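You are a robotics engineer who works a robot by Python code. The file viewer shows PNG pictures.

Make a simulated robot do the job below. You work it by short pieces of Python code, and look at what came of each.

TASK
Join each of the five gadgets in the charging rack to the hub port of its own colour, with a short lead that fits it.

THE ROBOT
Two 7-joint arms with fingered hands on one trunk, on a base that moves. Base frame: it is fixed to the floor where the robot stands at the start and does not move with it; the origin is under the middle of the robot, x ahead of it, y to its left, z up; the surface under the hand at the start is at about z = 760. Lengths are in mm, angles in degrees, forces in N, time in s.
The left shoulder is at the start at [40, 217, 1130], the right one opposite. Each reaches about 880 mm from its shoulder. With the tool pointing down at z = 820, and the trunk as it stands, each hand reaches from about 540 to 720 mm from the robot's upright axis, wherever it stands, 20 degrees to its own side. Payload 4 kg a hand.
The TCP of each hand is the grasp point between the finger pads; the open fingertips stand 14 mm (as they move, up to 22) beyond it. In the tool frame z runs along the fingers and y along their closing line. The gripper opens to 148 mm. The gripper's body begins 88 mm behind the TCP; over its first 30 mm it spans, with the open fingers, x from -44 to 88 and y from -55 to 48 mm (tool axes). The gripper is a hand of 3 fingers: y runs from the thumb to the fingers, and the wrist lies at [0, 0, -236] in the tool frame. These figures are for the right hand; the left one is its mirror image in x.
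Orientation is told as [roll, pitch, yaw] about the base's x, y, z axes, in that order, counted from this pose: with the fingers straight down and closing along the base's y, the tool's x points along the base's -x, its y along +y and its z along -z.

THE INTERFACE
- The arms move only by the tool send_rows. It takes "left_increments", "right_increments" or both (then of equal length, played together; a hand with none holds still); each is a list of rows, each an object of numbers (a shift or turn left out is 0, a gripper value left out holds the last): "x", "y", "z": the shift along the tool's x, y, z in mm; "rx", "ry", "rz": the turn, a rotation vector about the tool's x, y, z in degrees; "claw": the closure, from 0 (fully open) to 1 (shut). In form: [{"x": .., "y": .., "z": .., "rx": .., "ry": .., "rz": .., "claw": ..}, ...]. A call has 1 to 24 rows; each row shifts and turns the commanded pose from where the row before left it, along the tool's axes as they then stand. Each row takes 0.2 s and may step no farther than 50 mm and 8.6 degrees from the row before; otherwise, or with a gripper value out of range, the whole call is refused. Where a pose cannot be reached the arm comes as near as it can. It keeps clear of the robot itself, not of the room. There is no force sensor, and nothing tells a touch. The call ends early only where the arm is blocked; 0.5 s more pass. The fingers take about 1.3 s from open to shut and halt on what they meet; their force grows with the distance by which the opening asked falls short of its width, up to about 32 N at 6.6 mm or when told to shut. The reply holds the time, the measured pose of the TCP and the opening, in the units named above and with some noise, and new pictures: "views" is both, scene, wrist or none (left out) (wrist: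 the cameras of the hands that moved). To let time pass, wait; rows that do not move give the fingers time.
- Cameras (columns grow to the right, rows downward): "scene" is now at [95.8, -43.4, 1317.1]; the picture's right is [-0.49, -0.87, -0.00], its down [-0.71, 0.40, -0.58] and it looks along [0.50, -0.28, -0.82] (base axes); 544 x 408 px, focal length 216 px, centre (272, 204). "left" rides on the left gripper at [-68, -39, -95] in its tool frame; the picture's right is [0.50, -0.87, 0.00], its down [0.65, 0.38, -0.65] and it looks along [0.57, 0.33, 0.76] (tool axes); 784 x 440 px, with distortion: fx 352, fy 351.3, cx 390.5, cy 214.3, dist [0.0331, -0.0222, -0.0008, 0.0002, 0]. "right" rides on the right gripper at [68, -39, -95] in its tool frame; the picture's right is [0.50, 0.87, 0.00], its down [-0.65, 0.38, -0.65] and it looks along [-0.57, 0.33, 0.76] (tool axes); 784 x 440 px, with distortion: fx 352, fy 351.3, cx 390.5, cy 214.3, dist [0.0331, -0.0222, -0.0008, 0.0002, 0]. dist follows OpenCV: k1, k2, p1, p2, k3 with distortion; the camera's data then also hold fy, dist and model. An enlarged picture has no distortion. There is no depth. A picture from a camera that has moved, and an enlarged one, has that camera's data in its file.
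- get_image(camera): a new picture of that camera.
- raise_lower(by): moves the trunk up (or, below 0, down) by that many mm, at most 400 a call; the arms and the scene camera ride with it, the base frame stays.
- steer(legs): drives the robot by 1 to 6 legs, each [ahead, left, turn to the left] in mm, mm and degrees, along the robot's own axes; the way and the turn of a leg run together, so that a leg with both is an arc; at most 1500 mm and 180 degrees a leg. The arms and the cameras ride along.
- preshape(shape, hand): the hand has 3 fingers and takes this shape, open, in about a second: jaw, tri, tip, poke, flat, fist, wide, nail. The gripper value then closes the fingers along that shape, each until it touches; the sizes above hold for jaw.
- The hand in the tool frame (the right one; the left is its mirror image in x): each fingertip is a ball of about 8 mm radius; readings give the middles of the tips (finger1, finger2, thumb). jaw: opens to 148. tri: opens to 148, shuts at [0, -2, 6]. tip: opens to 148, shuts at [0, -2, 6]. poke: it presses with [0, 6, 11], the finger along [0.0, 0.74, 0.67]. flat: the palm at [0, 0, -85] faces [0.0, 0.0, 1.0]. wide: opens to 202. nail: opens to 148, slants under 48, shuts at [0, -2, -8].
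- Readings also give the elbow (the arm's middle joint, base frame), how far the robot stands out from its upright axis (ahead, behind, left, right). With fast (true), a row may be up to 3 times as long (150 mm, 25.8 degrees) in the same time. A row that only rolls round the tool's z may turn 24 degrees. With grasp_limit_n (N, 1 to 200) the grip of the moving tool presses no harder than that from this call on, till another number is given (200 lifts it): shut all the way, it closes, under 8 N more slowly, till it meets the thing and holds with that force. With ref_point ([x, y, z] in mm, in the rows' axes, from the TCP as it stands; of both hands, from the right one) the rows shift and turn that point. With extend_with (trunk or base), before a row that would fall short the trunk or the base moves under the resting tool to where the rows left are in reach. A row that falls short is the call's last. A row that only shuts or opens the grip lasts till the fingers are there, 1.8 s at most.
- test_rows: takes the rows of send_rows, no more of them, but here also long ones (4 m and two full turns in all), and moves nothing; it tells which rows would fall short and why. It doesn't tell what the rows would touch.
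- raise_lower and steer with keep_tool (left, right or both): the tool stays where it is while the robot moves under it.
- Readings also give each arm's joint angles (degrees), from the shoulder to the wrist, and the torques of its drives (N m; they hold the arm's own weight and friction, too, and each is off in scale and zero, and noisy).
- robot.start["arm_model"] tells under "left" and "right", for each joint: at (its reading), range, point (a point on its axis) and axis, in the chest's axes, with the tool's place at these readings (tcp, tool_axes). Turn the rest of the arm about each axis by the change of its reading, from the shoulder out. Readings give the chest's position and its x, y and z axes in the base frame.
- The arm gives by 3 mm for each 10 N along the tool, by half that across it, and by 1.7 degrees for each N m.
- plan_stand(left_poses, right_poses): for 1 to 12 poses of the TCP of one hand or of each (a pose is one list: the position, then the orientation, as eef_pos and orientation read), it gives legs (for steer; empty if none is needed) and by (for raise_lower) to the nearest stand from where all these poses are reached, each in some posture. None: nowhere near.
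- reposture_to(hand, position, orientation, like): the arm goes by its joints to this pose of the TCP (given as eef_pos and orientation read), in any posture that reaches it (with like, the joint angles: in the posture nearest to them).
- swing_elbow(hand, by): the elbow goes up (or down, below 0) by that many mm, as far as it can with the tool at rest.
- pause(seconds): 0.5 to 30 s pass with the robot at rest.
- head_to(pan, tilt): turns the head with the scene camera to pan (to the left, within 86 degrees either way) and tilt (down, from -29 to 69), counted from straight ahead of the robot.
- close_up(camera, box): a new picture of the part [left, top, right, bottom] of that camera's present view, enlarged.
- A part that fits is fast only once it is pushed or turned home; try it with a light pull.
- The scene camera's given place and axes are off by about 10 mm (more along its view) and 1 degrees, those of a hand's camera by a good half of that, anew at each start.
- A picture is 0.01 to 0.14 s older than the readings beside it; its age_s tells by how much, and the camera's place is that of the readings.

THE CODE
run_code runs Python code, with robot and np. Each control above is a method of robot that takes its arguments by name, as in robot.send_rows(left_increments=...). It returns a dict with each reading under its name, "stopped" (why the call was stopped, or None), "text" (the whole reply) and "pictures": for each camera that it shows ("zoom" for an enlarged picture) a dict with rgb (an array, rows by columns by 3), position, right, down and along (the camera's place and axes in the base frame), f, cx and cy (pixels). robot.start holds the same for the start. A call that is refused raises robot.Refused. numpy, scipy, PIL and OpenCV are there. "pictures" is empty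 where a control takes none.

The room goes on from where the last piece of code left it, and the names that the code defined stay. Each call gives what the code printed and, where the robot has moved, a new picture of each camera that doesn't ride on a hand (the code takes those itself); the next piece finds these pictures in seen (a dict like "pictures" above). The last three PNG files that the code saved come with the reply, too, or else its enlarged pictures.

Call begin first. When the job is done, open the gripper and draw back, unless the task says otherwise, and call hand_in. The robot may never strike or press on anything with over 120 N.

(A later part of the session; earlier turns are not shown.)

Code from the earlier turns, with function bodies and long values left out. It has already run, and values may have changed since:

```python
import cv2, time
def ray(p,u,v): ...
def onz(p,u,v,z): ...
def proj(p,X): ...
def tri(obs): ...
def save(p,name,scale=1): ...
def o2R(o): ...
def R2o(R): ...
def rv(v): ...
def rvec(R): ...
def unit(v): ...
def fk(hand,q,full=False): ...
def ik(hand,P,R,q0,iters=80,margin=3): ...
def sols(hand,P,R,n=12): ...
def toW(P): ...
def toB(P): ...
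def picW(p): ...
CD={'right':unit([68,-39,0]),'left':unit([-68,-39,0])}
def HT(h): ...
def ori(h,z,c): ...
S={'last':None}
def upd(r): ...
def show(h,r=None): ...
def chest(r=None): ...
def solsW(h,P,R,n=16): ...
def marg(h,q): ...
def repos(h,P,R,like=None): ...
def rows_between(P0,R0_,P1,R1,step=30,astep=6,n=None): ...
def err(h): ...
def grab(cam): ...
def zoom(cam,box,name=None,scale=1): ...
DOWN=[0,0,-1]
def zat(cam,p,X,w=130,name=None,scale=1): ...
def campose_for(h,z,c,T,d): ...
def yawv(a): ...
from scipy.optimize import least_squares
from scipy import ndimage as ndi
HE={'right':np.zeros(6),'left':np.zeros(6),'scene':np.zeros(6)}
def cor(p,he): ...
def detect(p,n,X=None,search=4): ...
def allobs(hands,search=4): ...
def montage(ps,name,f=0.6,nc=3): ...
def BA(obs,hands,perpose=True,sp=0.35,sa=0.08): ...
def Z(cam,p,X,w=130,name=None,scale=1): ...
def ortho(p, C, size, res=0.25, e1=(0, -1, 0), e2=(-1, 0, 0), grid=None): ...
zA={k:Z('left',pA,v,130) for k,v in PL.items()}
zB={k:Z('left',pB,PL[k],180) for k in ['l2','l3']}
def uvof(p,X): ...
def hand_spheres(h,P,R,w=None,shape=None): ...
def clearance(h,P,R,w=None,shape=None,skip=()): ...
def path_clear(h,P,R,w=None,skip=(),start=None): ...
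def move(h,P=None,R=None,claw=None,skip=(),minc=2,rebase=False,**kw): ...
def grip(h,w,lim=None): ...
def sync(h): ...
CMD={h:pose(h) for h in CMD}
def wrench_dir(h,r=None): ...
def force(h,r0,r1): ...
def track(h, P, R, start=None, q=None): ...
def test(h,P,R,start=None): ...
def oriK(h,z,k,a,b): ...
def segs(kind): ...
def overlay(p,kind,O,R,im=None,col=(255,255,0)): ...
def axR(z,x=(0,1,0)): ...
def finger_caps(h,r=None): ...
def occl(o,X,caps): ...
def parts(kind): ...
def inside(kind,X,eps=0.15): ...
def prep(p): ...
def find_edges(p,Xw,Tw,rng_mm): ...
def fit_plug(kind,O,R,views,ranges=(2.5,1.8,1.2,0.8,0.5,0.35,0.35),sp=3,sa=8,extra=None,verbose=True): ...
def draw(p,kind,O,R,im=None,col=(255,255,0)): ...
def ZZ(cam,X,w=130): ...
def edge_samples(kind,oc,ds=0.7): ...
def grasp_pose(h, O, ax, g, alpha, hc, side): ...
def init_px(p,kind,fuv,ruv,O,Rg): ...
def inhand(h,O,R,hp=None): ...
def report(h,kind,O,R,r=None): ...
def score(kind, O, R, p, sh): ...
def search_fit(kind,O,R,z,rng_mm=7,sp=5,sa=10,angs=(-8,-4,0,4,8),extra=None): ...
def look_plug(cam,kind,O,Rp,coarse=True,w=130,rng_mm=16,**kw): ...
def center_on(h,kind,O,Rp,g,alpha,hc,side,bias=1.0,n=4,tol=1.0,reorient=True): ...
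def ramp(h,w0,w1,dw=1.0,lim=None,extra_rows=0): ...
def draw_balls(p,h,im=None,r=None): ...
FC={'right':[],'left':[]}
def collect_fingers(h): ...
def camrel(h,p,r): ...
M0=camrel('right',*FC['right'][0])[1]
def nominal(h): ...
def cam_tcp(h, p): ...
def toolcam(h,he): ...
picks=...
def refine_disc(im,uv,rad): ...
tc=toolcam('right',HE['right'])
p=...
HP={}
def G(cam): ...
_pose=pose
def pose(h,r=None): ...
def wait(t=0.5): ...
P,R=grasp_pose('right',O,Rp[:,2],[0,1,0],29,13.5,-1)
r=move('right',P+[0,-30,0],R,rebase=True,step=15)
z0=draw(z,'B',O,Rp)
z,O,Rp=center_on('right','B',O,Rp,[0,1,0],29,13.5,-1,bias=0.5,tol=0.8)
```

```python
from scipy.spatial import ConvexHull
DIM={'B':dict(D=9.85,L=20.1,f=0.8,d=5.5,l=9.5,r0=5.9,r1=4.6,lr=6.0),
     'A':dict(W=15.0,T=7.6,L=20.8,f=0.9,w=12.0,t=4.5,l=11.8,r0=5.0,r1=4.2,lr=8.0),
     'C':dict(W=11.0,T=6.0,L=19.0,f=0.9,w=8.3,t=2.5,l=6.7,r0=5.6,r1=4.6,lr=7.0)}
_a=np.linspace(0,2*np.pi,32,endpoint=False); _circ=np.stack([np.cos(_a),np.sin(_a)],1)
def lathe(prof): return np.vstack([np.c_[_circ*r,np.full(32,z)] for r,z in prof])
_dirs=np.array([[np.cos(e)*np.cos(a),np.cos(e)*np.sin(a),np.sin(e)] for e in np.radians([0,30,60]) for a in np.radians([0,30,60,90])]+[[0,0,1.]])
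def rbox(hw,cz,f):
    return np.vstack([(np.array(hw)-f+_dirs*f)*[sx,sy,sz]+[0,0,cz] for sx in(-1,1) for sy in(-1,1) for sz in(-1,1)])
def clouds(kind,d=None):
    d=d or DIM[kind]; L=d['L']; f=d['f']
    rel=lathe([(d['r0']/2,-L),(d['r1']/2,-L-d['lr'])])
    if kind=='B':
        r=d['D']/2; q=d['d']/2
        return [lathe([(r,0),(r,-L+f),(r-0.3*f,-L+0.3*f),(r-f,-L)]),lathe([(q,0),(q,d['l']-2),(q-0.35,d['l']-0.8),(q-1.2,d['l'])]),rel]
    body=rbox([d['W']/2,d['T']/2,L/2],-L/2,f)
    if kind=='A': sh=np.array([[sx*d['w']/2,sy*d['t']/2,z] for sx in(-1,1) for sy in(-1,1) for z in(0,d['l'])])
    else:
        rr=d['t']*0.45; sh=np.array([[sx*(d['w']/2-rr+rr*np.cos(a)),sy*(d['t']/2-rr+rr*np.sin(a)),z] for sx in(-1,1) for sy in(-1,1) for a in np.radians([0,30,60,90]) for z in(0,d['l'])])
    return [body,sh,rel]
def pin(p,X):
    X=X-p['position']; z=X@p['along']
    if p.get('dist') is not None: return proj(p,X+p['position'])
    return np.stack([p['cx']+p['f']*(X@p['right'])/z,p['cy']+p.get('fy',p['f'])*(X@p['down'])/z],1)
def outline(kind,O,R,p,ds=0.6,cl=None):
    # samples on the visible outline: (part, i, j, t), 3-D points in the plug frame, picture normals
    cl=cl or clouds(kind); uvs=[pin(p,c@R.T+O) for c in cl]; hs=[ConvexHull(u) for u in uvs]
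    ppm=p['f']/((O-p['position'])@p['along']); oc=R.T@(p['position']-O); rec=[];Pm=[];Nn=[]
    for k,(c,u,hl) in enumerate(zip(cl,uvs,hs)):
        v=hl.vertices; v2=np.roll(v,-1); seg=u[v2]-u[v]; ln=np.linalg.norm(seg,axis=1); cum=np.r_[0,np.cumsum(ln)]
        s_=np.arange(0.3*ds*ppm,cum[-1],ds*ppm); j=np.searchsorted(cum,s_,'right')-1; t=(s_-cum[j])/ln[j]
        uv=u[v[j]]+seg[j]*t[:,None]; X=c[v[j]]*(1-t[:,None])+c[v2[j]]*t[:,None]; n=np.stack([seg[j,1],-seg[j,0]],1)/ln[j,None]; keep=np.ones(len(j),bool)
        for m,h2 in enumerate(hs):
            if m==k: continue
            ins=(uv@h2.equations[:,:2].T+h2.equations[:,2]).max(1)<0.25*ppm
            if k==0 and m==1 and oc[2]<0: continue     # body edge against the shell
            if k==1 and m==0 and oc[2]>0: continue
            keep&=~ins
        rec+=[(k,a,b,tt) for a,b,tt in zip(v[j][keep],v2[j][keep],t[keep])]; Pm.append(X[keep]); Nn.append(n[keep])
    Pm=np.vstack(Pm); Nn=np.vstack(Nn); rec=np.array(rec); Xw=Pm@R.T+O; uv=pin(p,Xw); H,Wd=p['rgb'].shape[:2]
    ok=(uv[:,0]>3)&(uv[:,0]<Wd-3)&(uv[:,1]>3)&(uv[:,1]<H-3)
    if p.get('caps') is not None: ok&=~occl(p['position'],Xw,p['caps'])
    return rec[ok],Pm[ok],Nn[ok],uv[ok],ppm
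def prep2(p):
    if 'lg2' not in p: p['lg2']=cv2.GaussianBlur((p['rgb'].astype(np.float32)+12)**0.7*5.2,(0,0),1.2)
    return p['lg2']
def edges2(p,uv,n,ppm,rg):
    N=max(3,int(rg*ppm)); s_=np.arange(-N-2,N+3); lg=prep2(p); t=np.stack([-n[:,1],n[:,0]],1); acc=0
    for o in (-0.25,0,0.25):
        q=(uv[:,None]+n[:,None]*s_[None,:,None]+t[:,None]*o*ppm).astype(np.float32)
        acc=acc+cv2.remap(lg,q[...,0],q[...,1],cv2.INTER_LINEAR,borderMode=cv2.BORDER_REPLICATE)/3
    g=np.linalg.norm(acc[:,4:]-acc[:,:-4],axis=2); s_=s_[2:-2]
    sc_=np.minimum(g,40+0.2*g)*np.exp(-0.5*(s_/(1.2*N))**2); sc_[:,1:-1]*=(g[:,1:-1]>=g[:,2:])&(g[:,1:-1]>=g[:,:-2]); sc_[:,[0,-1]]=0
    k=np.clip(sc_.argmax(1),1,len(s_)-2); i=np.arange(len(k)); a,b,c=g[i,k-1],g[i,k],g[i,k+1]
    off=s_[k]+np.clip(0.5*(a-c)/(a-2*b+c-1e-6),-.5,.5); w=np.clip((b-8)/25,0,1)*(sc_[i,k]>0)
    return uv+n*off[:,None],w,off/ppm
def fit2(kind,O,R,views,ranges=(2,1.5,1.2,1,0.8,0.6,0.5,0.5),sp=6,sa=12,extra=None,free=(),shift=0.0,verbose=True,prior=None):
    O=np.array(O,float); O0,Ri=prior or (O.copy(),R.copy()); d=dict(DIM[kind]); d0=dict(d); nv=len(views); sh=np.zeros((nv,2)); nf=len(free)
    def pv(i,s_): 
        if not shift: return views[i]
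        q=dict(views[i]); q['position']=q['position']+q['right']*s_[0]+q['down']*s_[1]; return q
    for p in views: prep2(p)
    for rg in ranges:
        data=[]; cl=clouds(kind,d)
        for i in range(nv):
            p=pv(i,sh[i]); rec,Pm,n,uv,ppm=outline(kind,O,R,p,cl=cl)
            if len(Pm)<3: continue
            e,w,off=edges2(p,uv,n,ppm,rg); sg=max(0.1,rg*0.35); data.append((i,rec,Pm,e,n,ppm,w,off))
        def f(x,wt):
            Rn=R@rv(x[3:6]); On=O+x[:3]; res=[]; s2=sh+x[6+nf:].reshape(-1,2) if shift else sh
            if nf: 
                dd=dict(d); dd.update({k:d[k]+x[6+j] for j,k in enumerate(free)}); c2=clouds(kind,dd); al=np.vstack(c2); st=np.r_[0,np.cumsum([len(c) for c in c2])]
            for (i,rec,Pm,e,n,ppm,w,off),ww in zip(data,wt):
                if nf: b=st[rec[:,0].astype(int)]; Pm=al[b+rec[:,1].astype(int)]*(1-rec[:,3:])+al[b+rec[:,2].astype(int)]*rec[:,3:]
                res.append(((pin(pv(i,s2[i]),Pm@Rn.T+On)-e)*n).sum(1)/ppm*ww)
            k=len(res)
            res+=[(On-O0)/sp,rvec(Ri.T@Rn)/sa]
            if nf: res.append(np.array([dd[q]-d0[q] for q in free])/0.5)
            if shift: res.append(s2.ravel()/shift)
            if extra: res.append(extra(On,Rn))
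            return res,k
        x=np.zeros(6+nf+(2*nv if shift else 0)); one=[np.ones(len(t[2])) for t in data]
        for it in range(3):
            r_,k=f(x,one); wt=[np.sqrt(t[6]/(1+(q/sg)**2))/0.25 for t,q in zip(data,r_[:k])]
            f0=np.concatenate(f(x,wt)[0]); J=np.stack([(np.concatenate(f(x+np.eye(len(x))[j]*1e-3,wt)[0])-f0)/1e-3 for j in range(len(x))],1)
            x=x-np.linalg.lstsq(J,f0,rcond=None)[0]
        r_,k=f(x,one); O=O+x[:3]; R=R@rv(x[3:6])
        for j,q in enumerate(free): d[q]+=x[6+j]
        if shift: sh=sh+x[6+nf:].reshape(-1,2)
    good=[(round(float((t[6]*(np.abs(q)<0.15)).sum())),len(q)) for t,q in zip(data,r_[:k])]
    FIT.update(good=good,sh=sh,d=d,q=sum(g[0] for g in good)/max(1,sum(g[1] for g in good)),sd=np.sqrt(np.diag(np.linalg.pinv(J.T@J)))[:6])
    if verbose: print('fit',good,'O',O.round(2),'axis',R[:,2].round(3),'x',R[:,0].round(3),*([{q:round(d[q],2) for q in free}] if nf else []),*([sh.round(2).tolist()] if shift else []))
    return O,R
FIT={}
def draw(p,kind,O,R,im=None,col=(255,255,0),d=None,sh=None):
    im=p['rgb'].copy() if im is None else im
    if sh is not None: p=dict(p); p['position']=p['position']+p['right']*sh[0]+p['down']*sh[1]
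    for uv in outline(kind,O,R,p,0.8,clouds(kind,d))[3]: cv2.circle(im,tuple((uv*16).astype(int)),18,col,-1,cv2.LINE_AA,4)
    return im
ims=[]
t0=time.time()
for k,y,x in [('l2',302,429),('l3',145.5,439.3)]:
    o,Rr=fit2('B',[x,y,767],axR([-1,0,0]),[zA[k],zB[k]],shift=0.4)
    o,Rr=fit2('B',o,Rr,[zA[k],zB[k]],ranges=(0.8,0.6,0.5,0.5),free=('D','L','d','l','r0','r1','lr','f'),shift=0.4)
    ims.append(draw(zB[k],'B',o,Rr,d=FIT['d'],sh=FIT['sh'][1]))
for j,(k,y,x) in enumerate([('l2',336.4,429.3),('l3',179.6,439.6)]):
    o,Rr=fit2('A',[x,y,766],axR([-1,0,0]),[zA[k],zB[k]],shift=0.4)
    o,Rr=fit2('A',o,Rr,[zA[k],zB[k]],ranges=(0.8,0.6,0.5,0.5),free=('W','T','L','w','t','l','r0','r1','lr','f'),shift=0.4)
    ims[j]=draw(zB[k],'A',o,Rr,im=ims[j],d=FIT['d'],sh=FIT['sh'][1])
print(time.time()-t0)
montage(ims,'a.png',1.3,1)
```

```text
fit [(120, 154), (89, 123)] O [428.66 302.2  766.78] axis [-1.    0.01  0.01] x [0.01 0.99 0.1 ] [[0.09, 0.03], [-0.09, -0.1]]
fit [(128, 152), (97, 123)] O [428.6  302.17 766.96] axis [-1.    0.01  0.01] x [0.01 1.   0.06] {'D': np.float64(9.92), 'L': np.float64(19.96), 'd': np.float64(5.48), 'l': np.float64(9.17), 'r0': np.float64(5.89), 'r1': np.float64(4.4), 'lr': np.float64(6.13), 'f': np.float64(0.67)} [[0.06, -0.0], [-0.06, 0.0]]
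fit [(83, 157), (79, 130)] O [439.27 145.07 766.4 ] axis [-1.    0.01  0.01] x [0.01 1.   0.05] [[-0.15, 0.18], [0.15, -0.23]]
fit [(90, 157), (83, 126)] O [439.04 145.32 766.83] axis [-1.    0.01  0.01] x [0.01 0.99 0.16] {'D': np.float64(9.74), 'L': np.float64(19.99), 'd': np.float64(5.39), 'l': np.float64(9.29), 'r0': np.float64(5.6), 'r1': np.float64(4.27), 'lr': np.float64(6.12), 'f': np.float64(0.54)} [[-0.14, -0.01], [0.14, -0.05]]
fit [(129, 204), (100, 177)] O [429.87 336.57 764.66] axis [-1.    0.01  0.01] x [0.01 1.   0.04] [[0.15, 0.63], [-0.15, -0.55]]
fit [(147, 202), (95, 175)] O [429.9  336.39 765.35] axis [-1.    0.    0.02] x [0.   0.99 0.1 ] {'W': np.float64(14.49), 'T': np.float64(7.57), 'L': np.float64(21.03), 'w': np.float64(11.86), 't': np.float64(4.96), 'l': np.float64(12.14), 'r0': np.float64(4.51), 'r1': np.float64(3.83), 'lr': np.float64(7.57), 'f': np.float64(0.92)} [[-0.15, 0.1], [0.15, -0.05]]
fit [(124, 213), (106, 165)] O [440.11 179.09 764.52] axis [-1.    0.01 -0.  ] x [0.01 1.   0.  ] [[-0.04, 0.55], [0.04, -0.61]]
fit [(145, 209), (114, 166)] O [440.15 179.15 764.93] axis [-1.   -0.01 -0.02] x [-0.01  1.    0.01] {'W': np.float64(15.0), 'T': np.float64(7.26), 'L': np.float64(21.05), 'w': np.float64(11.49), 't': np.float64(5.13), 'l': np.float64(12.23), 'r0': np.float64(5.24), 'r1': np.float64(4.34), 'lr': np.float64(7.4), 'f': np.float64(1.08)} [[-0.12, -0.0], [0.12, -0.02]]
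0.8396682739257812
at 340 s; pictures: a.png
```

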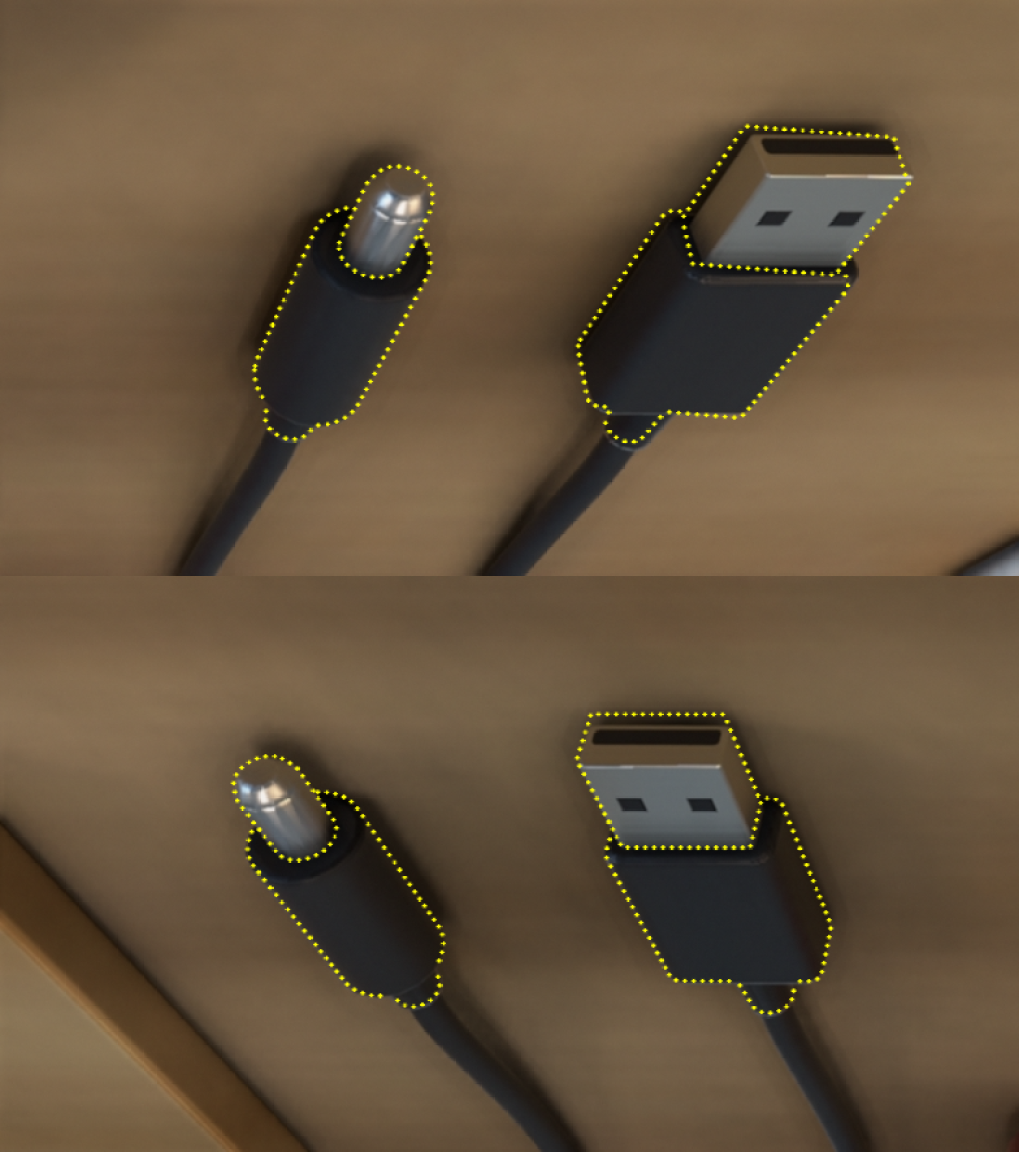

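```python
DIM['B'].update(D=9.85,L=20.0,l=9.3,r0=5.8,r1=4.35,lr=6.1,f=0.6)
DIM['A'].update(W=15,T=7.5,L=21,l=12,r0=5.0,r1=4.2,lr=7.8)
def score(kind,O,R,p,sh):
    rec,Pm,n,uv,ppm=outline(kind,O,R,p,1.0)
    if len(uv)<5: return np.zeros(len(sh))
    if 'gx2' not in p:
        lg=cv2.GaussianBlur(prep2(p),(0,0),2.5); p['gx2']=cv2.Sobel(lg,cv2.CV_32F,1,0)/8; p['gy2']=cv2.Sobel(lg,cv2.CV_32F,0,1)/8
    q=(uv[None]+sh[:,None]).astype(np.float32)
    g=cv2.remap(p['gx2'],q[...,0],q[...,1],cv2.INTER_NEAREST)*n[None,:,0:1]+cv2.remap(p['gy2'],q[...,0],q[...,1],cv2.INTER_NEAREST)*n[None,:,1:2]
    return np.minimum(np.linalg.norm(g,axis=2),5).mean(1)
def search_fit(kind,O,R,z,rng_mm=7,sp=6,sa=12,angs=(-10,-5,0,5,10),rolls=(0,),extra=None,verbose=True):
    d=(O-z['position'])@z['along']; ppm=z['f']/d; g=np.arange(-rng_mm*ppm,rng_mm*ppm,3); sh=np.stack(np.meshgrid(g,g),-1).reshape(-1,2)
    vd=unit(O-z['position']); cand=[]
    for ro in rolls:
        for a in angs:
            Ra=rv(vd*a)@R@rv([0,0,ro]); Oa=O-R[:,2]*8+Ra[:,2]*8; s_=score(kind,Oa,Ra,z,sh); k=s_.argmax()
            cand.append((s_[k],Oa+(z['right']*sh[k,0]+z['down']*sh[k,1])/ppm,Ra))
    cand.sort(key=lambda t:-t[0]); best=(-1,)
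    for s_,Oa,Ra in cand[:3 if len(rolls)==1 else 5]:
        for dz in (0,5,-5):
            o,r_=fit2(kind,Oa+unit(Oa-z['position'])*dz,Ra,[z],ranges=(1.6,1.2,1,0.8,0.6,0.5),sp=sp,sa=sa,extra=extra,verbose=False,prior=(Oa,Ra))
            q=FIT['good'][0][0] if FIT['good'] else 0
            if q>best[0]: best=(q,o,r_)
    return fit2(kind,best[1],best[2],[z],ranges=(0.6,0.5,0.5),sp=sp,sa=sa,extra=extra,verbose=verbose)
t0=time.time()
z,O,Rp=look_plug('right','B',O,Rp,coarse=False,w=150); report('right','B',O,Rp); print(FIT['sd'],time.time()-t0)
a=draw(z,'B',O,Rp)
z,O,Rp=center_on('right','B',O,Rp,[0,1,0],29,13.5,-1,bias=0.5,tol=0.8,reorient=False)
montage([a,draw(z,'B',O,Rp)],'a.png',1,2)
```

```text
fit [(116, 126)] O [463.79 104.29 920.78] axis [ 0.1  -0.   -0.99] x [-0.1   0.99 -0.01]
tips in plug frame [[14.6, -37.2, -29.3], [7.9, 27.6, -28.2], [-39.9, -10.5, -6.5]] mean [ -5.8  -6.7 -21.4] | tilt 23.4 o [-4.4 -5.4 28.1] ax [ 0.17 -0.36  0.92] x [-0.37  0.84  0.4 ]
[0.38 0.4  0.5  0.54 0.55 6.22] 5.30440616607666
off [ 6.7  6.9 -7.3]
fit [(109, 126)] O [465.72 107.39 919.39] axis [ 0.1  -0.02 -0.99] x [-0.14  0.99 -0.03]
fit [(110, 125)] O [465.16 106.81 920.17] axis [ 0.11 -0.01 -0.99] x [-0.12  0.99 -0.02]
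off [ 1.4  4.3 -0.5]
fit [(109, 122)] O [466.2  111.93 919.77] axis [ 0.11  0.   -0.99] x [-0.23  0.97 -0.03]
off [ 1.7  4.9 -0.5]
fit [(112, 127)] O [466.73 117.72 918.58] axis [ 0.11  0.01 -0.99] x [-0.22  0.97 -0.02]
off [ 1.1  5.7 -0.4]
fit [(113, 121)] O [466.99 124.9  918.76] axis [ 0.11  0.02 -0.99] x [-0.23  0.97 -0.01]
tips in plug frame [[18.5, -30.2, -21.7], [3.1, 33.1, -20.0], [-39.6, -11.3, 0.3]] mean [ -6.   -2.8 -13.8] | tilt 22.2 o [-1.9 -0.1 21.3] ax [ 0.15 -0.34  0.93] x [-0.25  0.89  0.37]
at 349 s; pictures: scene, a.png
```

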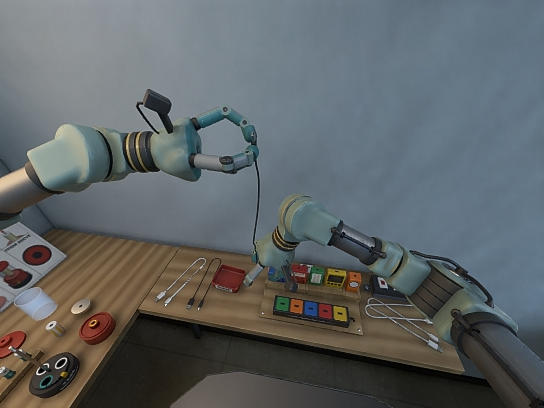

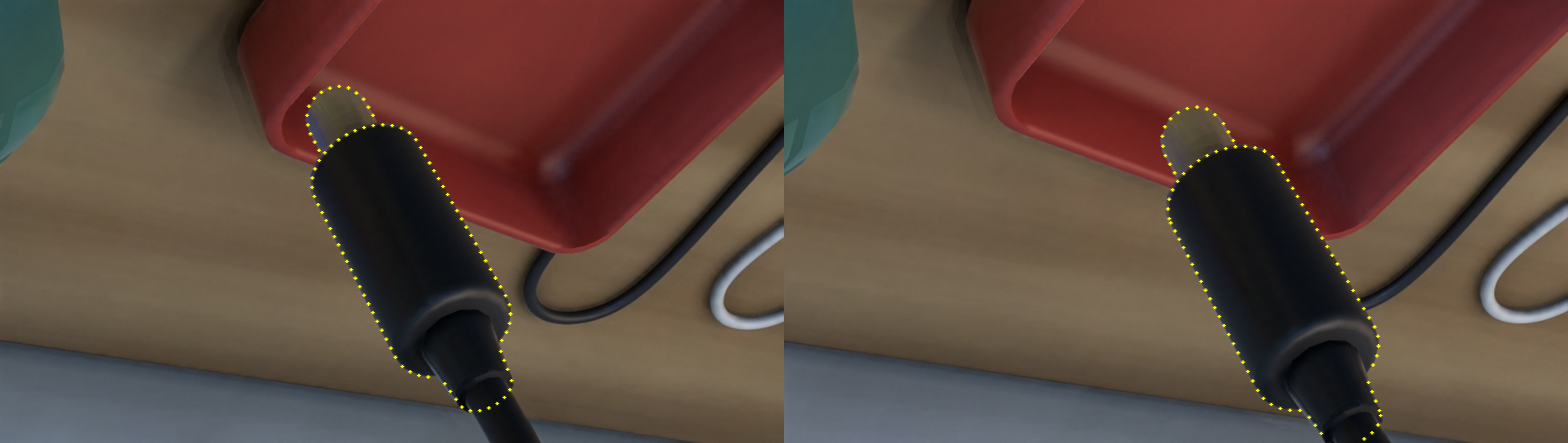

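```python
O=np.array([465,105,920.]); Rp=axR([0.11,0,-1])
P,R=grasp_pose('right',O,Rp[:,2],[0,1,0],29,14,-1)
r=move('right',P+[0,-8,0],R,rebase=True,step=6,astep=2); wait(1.5)
z,O,Rp=look_plug('right','B',O,Rp)
z,O,Rp=center_on('right','B',O,Rp,[0,1,0],29,14,-1,bias=0.5,tol=0.9,reorient=False)
montage([draw(z,'B',O,Rp),z['full']],'a.png',1,2)
```

```text
fit [(117, 134)] O [466.37 110.91 919.24] axis [ 0.1   0.01 -0.99] x [0.11 0.99 0.02]
fit [(113, 124)] O [465.86 110.17 919.94] axis [ 0.11  0.02 -0.99] x [-0.    1.    0.02]
off [ 0.6 13.5  0.1]
fit [(113, 130)] O [466.01 109.88 920.27] axis [ 0.1   0.01 -0.99] x [-0.05  1.    0.01]
fit [(115, 128)] O [465.58 109.38 920.86] axis [ 0.11  0.02 -0.99] x [-0.05  1.    0.01]
off [ 0.6 -0.6 -0.6]
fit [(116, 127)] O [465.02 109.11 921.55] axis [ 0.11  0.02 -0.99] x [0.08 1.   0.03]
off [ 0.2 -1.5  0.4]
fit [(114, 124)] O [465.86 108.47 921.71] axis [ 0.1   0.02 -0.99] x [0.09 1.   0.03]
off [ 0.3 -0.1  0.4]
tips in plug frame [[14.1, -34.7, -21.8], [20.0, 30.2, -22.7], [-32.4, 2.6, 3.8]] mean [  0.5  -0.6 -13.6] | tilt 27.7 o [ 3.2 -6.1 17.8] ax [ 0.23 -0.4   0.89] x [-0.52  0.72  0.46]
at 358 s; pictures: scene, a.png
```

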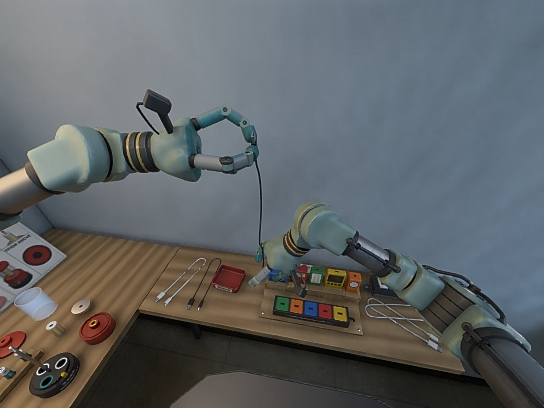

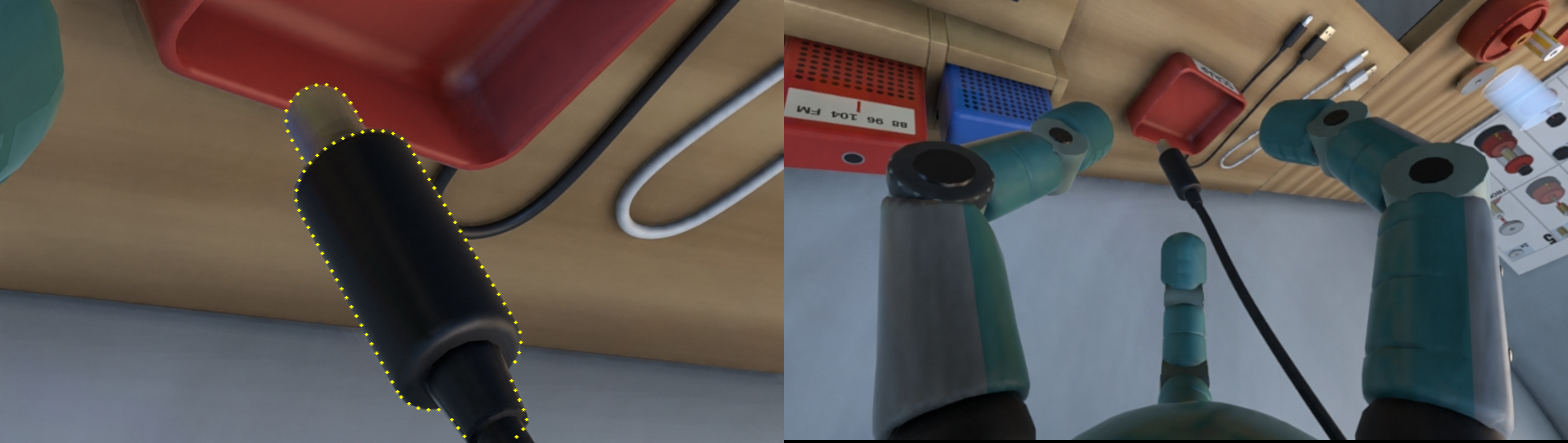

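```python
r=ramp('right',60,28,2.0); wait(0.7)
r=grip('right',0,2); wait(0.7); r=S['last']; print(r['right_gripper_width'],r['right_fingertips'])
z=ZZ('right',O-Rp[:,2]*7,150)
O2,Rp2=search_fit('B',O,Rp,z,rng_mm=4); report('right','B',O2,Rp2)
montage([draw(z,'B',O2,Rp2),z['full']],'a.png',1,2)
```

```text
6.0 [[11.5, 5.9, 6.3], [-9.7, 5.2, 6.4], [0.3, -10.3, 6.6]]
fit [(36, 48)] O [465.96 114.62 919.97] axis [ 0.13  0.25 -0.96] x [0.19 0.94 0.27]
tips in plug frame [[1.5, -11.8, -17.9], [5.5, 9.0, -17.0], [-11.4, 2.4, -13.3]] mean [ -1.5  -0.1 -16. ] | tilt 14.3 o [ 1.  -2.1 22.3] ax [ 0.1  -0.23  0.97] x [-0.66  0.71  0.23]
at 364 s; pictures: scene, a.png
```

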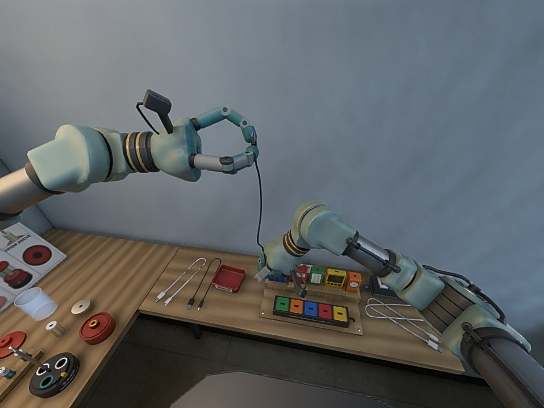

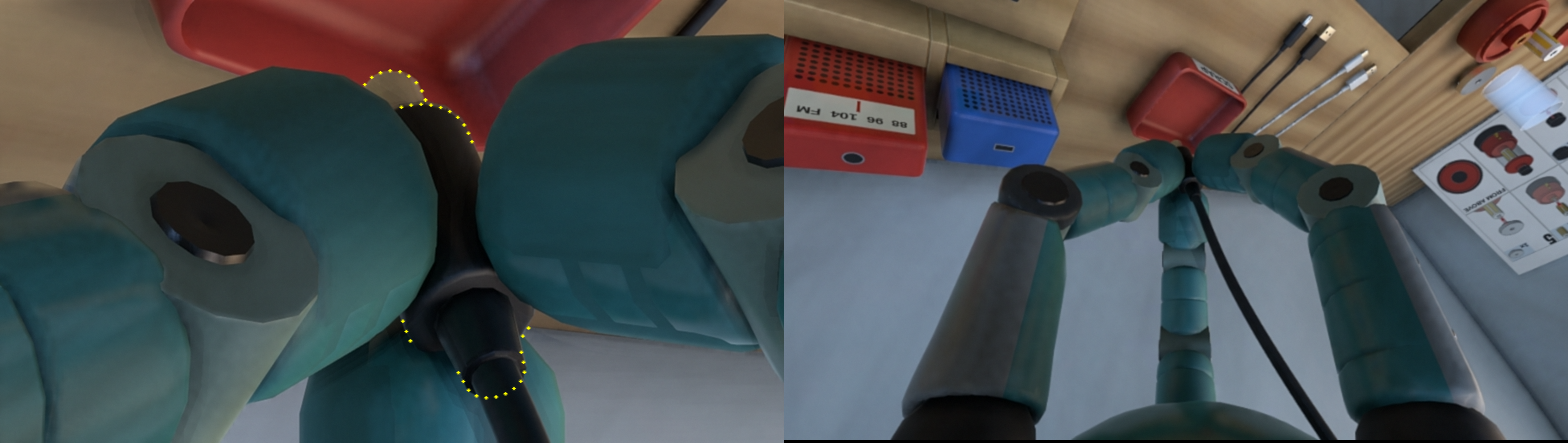

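```python
r=grip('right',0,12); r=wait(1); print(r['right_gripper_width'],r['right_fingertips'])
z=ZZ('right',O2-Rp2[:,2]*7,150)
O2,Rp2=search_fit('B',O2,Rp2,z,rng_mm=3); report('right','B',O2,Rp2); a=draw(z,'B',O2,Rp2)
def toolrel(h,O,R):
    P,Rh=pose(h); return Rh.T@(O-P),Rh.T@R
def plugW(h,hp=None):
    P,Rh=hp or pose(h); k,o,R=HELD[h]; return P+Rh@o,Rh@R
HELD={'right':('B',)+toolrel('right',O2,Rp2)}
def move2(tg,step=15,astep=4,skip=(),minc=2,**kw):
    n=1
    for h,(P,R) in tg.items():
        P=np.array(P,float); n=max(n,len(rows_between(*CMD[h],P,R,step,astep)))
        m=path_clear(h,P,R,None,tuple(skip)+('other',)); bad={k:round(v,1) for k,v in m.items() if v<(15 if k=='wall' else minc)}
        if bad: raise RuntimeError(f'clearance {h} {bad}')
    dm=1e9
    for t in np.linspace(0,1,12):
        sp_=[hand_spheres(h,CMD[h][0]+(np.array(tg[h][0])-CMD[h][0])*t,CMD[h][1]@rv(rvec(CMD[h][1].T@tg[h][1])*t)) for h in ('left','right')]
        dm=min(dm,(np.linalg.norm(sp_[0][0][:,None]-sp_[1][0][None],axis=2)-sp_[0][1][:,None]-sp_[1][1][None]).min())
    if dm<10 and 'other' not in skip: raise RuntimeError(f'hands {dm:.0f}')
    rows={h:rows_between(*CMD[h],np.array(P,float),R,n=n) for h,(P,R) in tg.items()}
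    for i in range(0,n,24):
        r=upd(robot.send_rows(**{h+'_increments':rows[h][i:i+24] for h in tg},**kw))
        if r['stopped']:
            for h in tg: CMD[h]=pose(h)
            raise RuntimeError('stopped: '+r['stopped'])
    for h,(P,R) in tg.items(): CMD[h]=(np.array(P,float),R.copy())
    return r
def fresh(*hs):
    for h in hs or ('left','right'): G(h); CMD[h]=pose(h)
fresh()
Rr=ori('right',[0,0.25,-0.97],[-0.866,-0.48,-0.12])
print(track('left',[440,300,1100],CMD['left'][1]),track('right',[450,70,1100],Rr))
r=move2({'left':([440,300,1100],CMD['left'][1]),'right':([450,70,1100],Rr)},step=12); wait(1); show('left'); show('right')
b=zoom('scene',[150,90,390,270])
montage([a,b,G('right'),G('left')],'a.png',1,2)
```

```text
6.4 [[8.9, 5.2, 5.2], [-9.1, 4.6, 4.9], [0.0, -8.0, 5.1]]
fit [(32, 41)] O [465.69 115.87 921.14] axis [ 0.09  0.31 -0.94] x [0.34 0.88 0.33]
tips in plug frame [[-0.9, -9.5, -17.4], [5.3, 7.4, -17.7], [-9.6, 3.7, -15.1]] mean [ -1.8   0.5 -16.7] | tilt 10.4 o [ 0.2 -0.6 21.9] ax [ 0.1  -0.15  0.98] x [-0.78  0.6   0.17]
(array([ 10.,  54.,   8., 100., 161., -83.,  48.]), 3) (array([  92.,   10.,  -70.,   96.,  134., -117.,   35.]), 30)
left P [ 440.6  301.5 1100.8] z [ 0.3  -0.95  0.  ] c [-0.48 -0.15  0.86] w 16.9 q [  9  57   6 101 164 -80  44] stop None
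right P [ 450.9   68.9 1096.9] z [ 0.01  0.25 -0.97] c [-0.86 -0.48 -0.13] w 6.4 q [  93   10  -72   96  133 -115   35] stop None
at 372 s; pictures: scene, a.png
```

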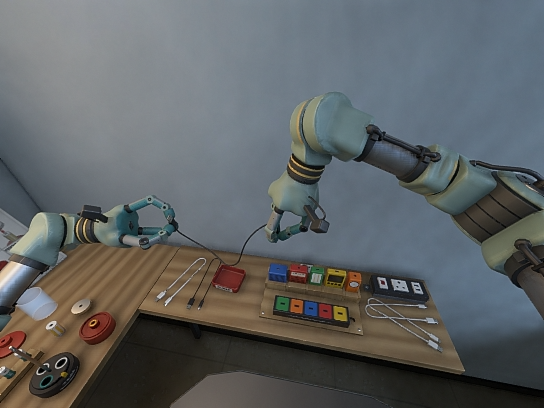

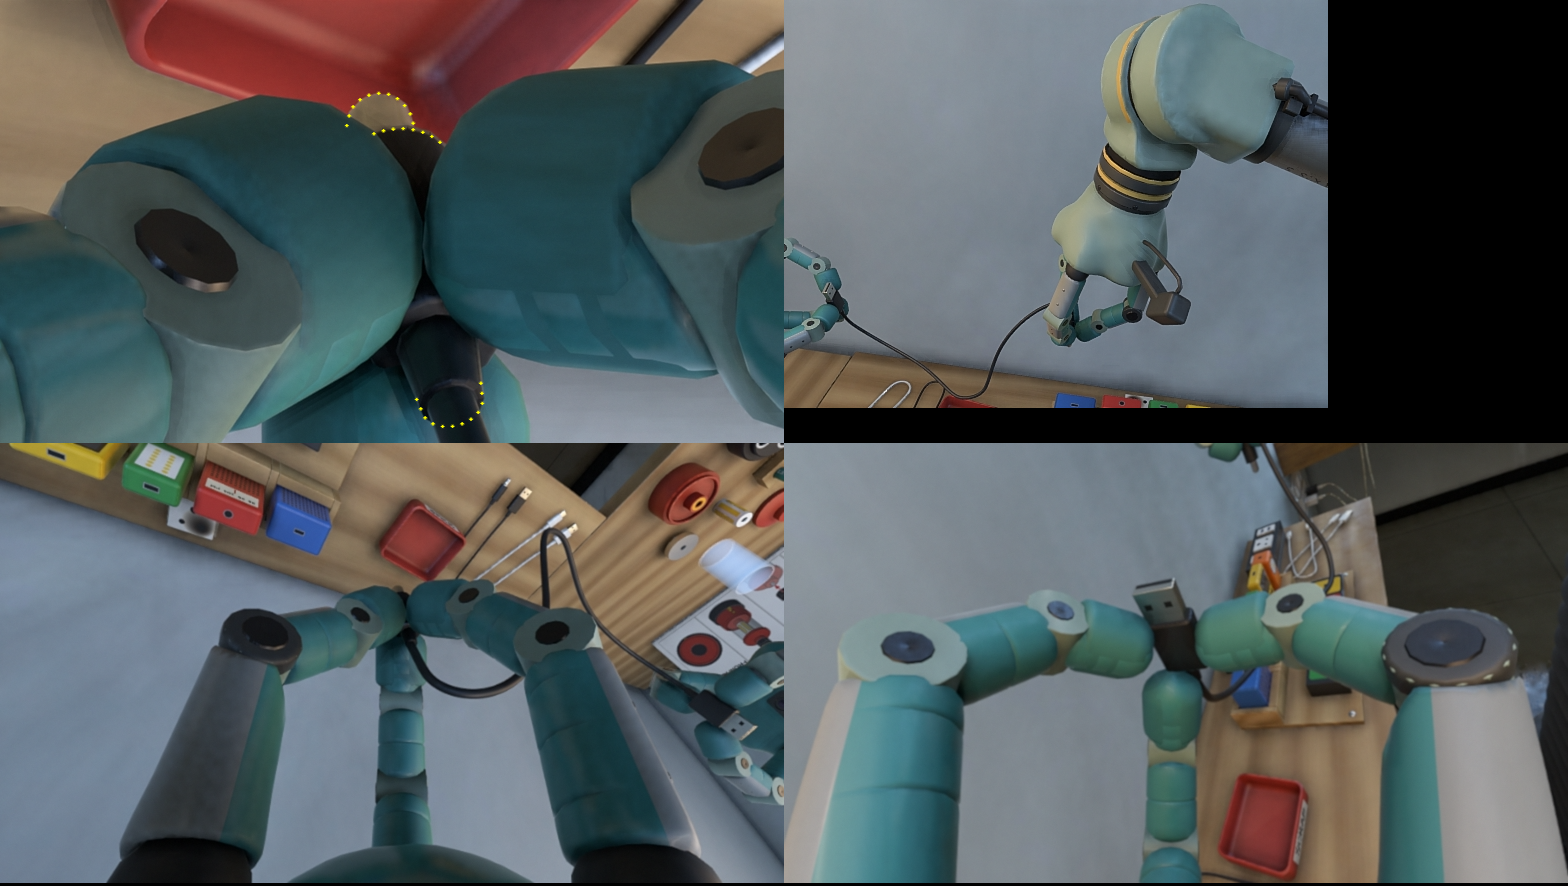

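```python
r=upd(robot.raise_lower(by=100)); fresh(); show('left'); show('right')
Rl=oriK('left',[0.3,-0.8,-0.5],[0,-0.5,-0.8],-0.866,0.5)
print(track('left',[450,230,1040],Rl))
r=move('left',[450,230,1040],Rl,step=12); wait(0.5); show('left')
r=ramp('left',17,60,3); wait(1.5)
a=zoom('scene',[150,90,390,300]); b=G('left')
montage([a,b],'a.png',1,2)
```

```text
left P [ 439.6  302.1 1201.6] z [ 0.3  -0.95  0.  ] c [-0.48 -0.15  0.86] w 16.9 q [  9  56   6 101 163 -81  45] stop None
right P [ 450.2   70.9 1198.7] z [ 0.    0.25 -0.97] c [-0.87 -0.48 -0.13] w 5.1 q [  92   10  -71   96  134 -117   36] stop None
(array([ 18.,  60., -24., 111., 123., -63.,  76.]), 8)
left P [ 450.1  228.5 1040.8] z [ 0.3  -0.81 -0.5 ] c [ 0.03 -0.52  0.85] w 16.9 q [ 16  58 -19 111 122 -66  78] stop None
at 385 s; pictures: scene, a.png
```

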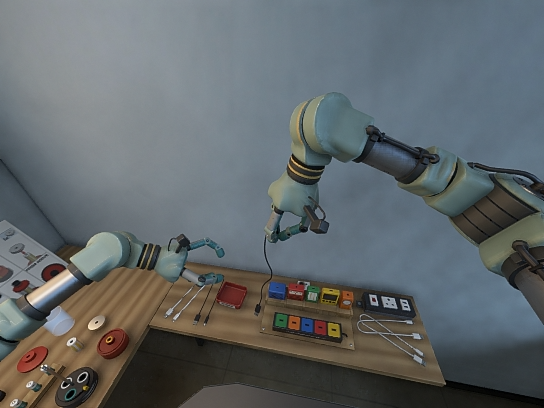

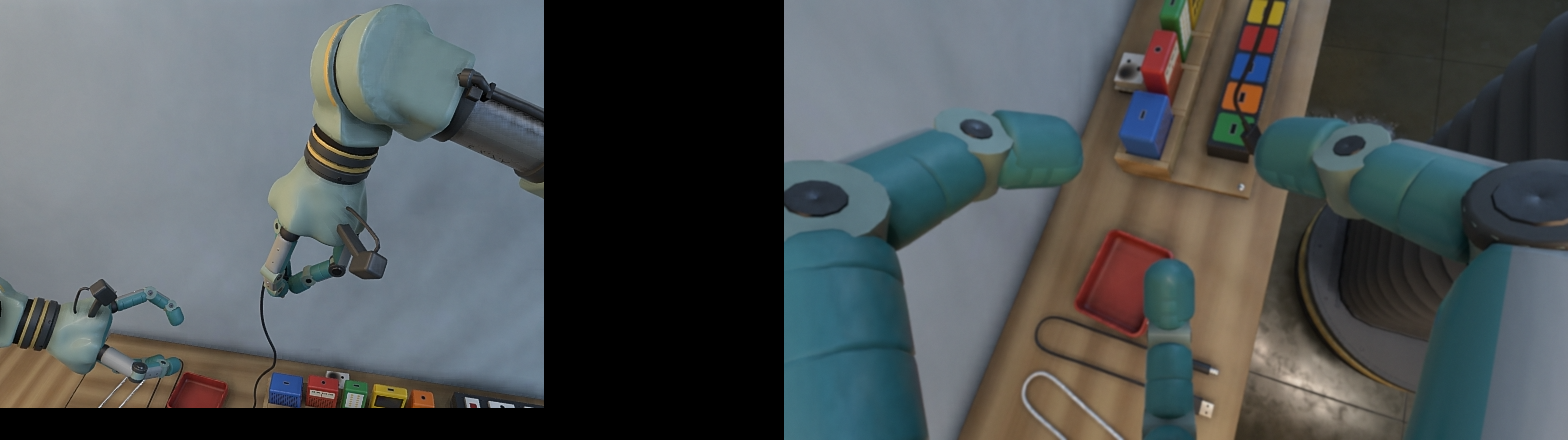

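```python
sc=picW(seen['scene'])
X,e=tri([(sc,258,310),(b,468,135)]); print(X,e)
upd(robot.preshape(shape='jaw',hand='left')); grip('left',70)
RL=ori('left',[0,-0.5,-0.866],[-0.866,0.433,-0.25])
print(track('left',X+[0,90,20],RL))
r=move('left',X+[0,100,60],RL,rebase=True); r=move('left',X+[0,90,10]); wait(0.5); show('left')
p=G('left'); z=ZZ('left',X,260)
X,e=tri([(sc,258,310),(b,468,135)])
montage([p,z],'a.png',1,2)
```

```text
[439.02 121.88 917.86] [4.67, 4.67]
(array([  27.,   38.,  -24.,  104.,  112., -116.,  -16.]), 35)
left P [438.8 211.8 925.8] z [ 0.   -0.5  -0.86] c [-0.87  0.43 -0.25] w 69.5 q [  24   37  -20  104  111 -118  -17] stop None
at 395 s; pictures: scene, a.png
```

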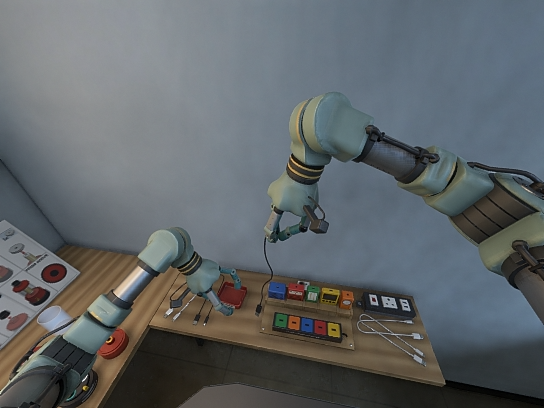

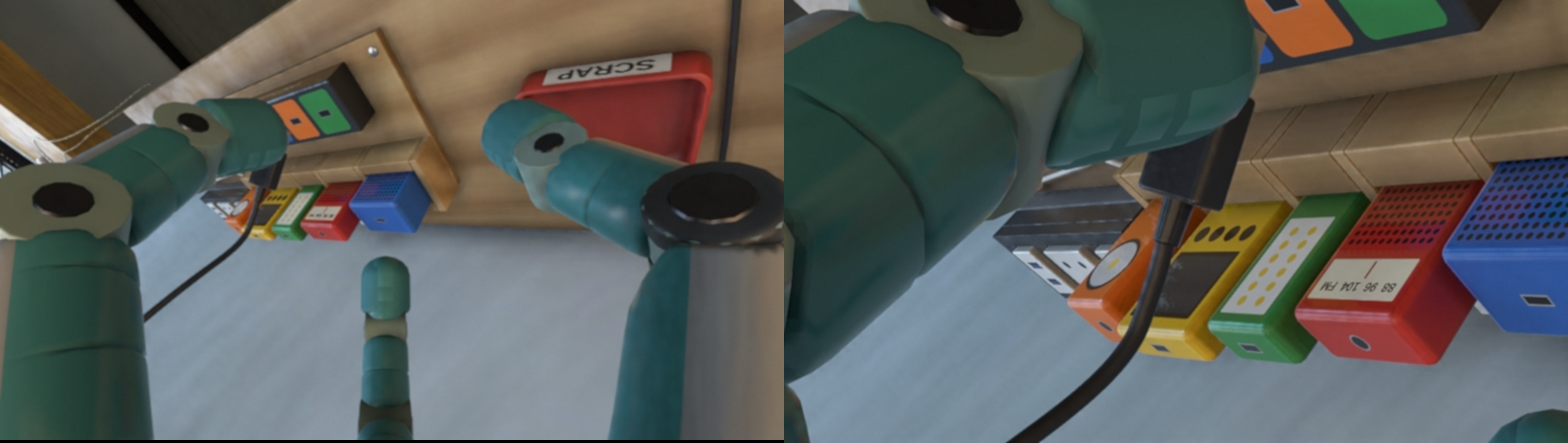

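```python
r=move('left',X+[0,85,-10],claw=1-90/148); wait(0.5)
X,e=tri([(p,268,170),(b,468,135)]); print(X,e)
z1=ZZ('left',X,170)
montage([z1,z1['full']],'a.png',1,2)
```

```text
[435.97 116.18 902.71] [0.04, 0.04]
at 396 s; pictures: scene, a.png
```

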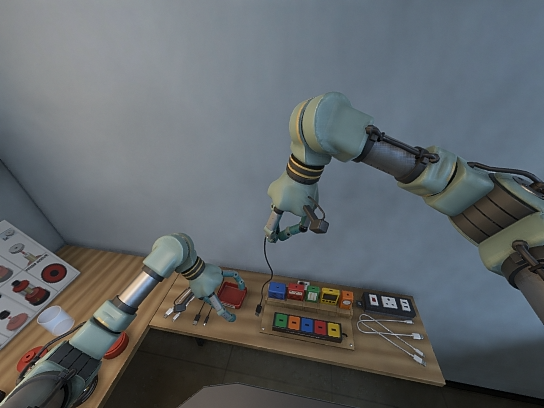

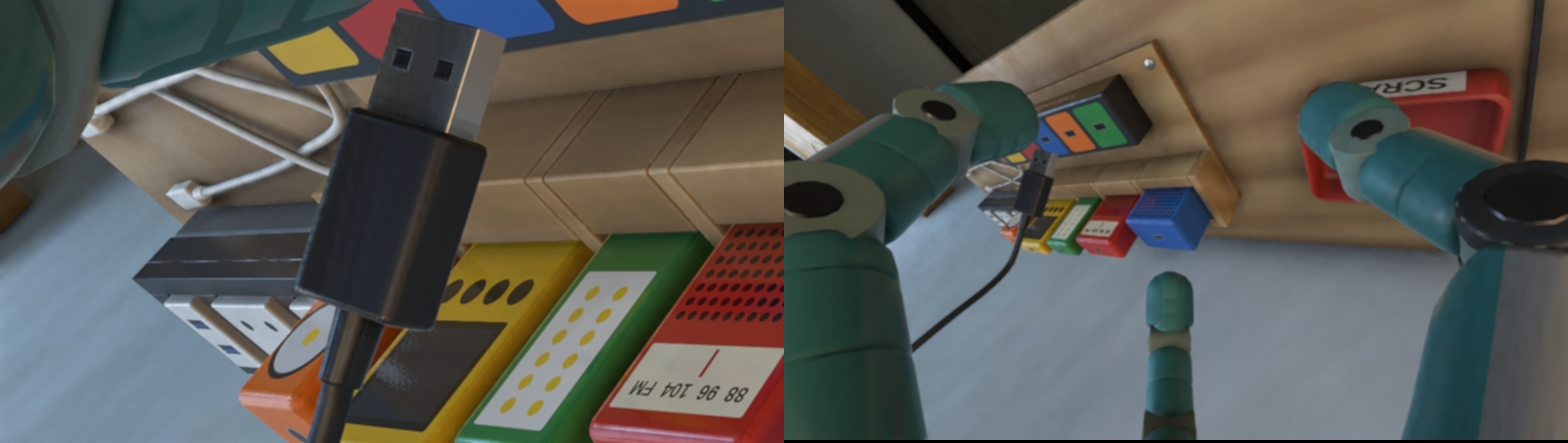

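```python
def init_kp(p,kps,O,R,sp=10):
    M=np.array([k[0] for k in kps],float); U=np.array([k[1] for k in kps],float); O=np.array(O,float); best=None
    for ro in (0,60,120,180,240,300):
        Rg=R@rv([0,0,ro])
        s=least_squares(lambda x:np.r_[(proj(p,M@(Rg@rv(x[3:])).T+O+x[:3])-U).ravel()/3,x[:3]/sp,x[3:]/60],np.zeros(6))
        if best is None or s.cost<best[0]: best=(s.cost,O+s.x[:3],Rg@rv(s.x[3:]))
    print('kp cost',round(best[0],1)); return best[1],best[2]
OA,RA=init_kp(z1,[((3.05,2.25,6.6),(402,59)),((-3.05,2.25,6.6),(443,70)),((6,2.25,12),(398,9)),((-6,2.25,12),(478,27)),((-6,-2.25,12),(505,37)),((0,0,-21),(365,305))],X+[0,0,-10],axR(DOWN))
print(OA,RA.T)
OA,RA=fit2('A',OA,RA,[z1],ranges=(1.2,1,0.8,0.6,0.5,0.5)); print(FIT['sd'])
a=draw(z1,'A',OA,RA)
o,r_=fit2('A',OA,RA,[z1],ranges=(0.6,0.5,0.5),free=('W','T','L','l','r0','r1','lr','f'))
montage([a,draw(z1,'A',o,r_,d=FIT['d'])],'a.png',1,2)
```

```text
kp cost 0.7
[432.38 112.51 890.77] [[-0.37 -0.93  0.01]
 [-0.8   0.32  0.5 ]
 [-0.47  0.18 -0.87]]
fit [(113, 192)] O [431.61 114.98 891.82] axis [-0.48  0.21 -0.85] x [-0.31 -0.95 -0.06]
[0.25 0.7  0.29 0.61 0.68 0.73]
fit [(144, 188)] O [431.23 115.98 892.13] axis [-0.48  0.23 -0.85] x [-0.37 -0.93 -0.04] {'W': np.float64(14.96), 'T': np.float64(7.02), 'L': np.float64(21.18), 'l': np.float64(11.85), 'r0': np.float64(4.74), 'r1': np.float64(4.15), 'lr': np.float64(7.66), 'f': np.float64(1.07)}
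at 396 s; pictures: a.png
```

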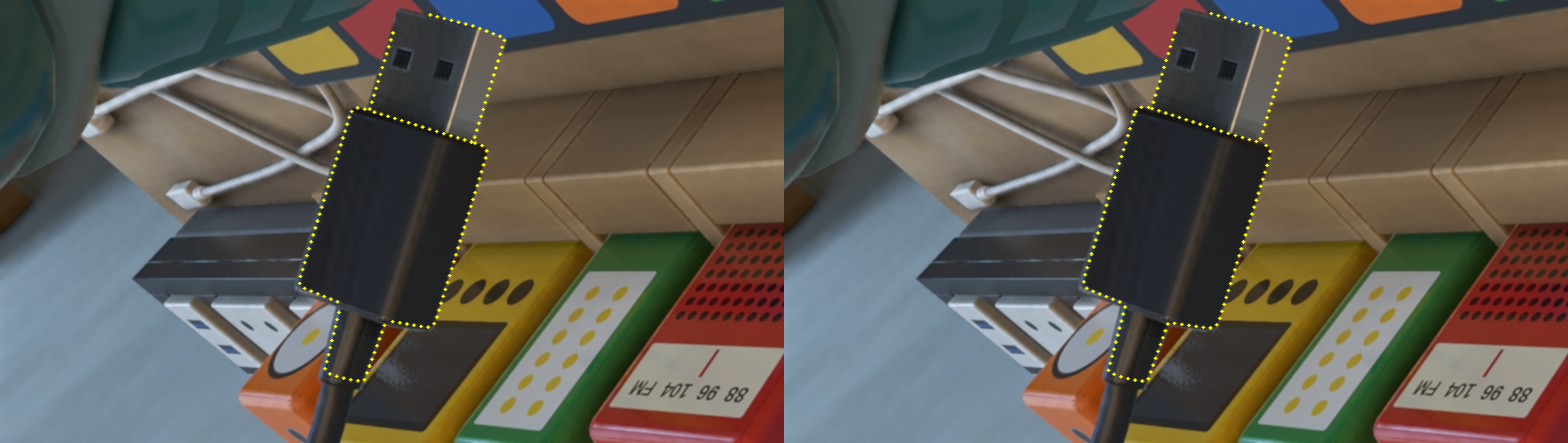

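```python
DIM['A'].update(W=15,T=7.2,L=21.1,l=12,r0=4.8,r1=4.15,lr=7.8,f=1.05)
r=move('left',[440,240,910])
def about(P,R,C,ang,ax=(0,0,1)):
    Q=rv(np.array(ax,float)*ang); C=np.array(C,float); return C+Q@(P-C),Q@R
C=np.array([450,112,900.]); ang=120
for i in range(4):
    P,R=about(*CMD['right'],C,ang/4); P=P+[5,0,0]; C=C+[5,0,0]
    r=move('right',P,R,step=10,astep=4)
show('right'); wait(1.5)
Og,Rg_=about(OA+[20,0,0],RA,C,ang); print(Og,Rg_.T)
r=move('left',[Og[0]-5,Og[1]+85,905]); wait(0.5)
z1=ZZ('left',Og+[0,0,8],220)
montage([draw(z1,'A',Og,Rg_),z1['full']],'a.png',1,2)
```

```text
right P [ 505.9  126.1 1197.3] z [-0.23 -0.09 -0.97] c [ 0.77 -0.62 -0.12] w 5.9 q [ 102  -23  -86   26  161 -145  -92] stop None
[476.61  94.58 891.82] [[ 0.98  0.21 -0.06]
 [ 0.21 -0.83  0.52]
 [ 0.05 -0.52 -0.85]]
at 409 s; pictures: scene, a.png
```

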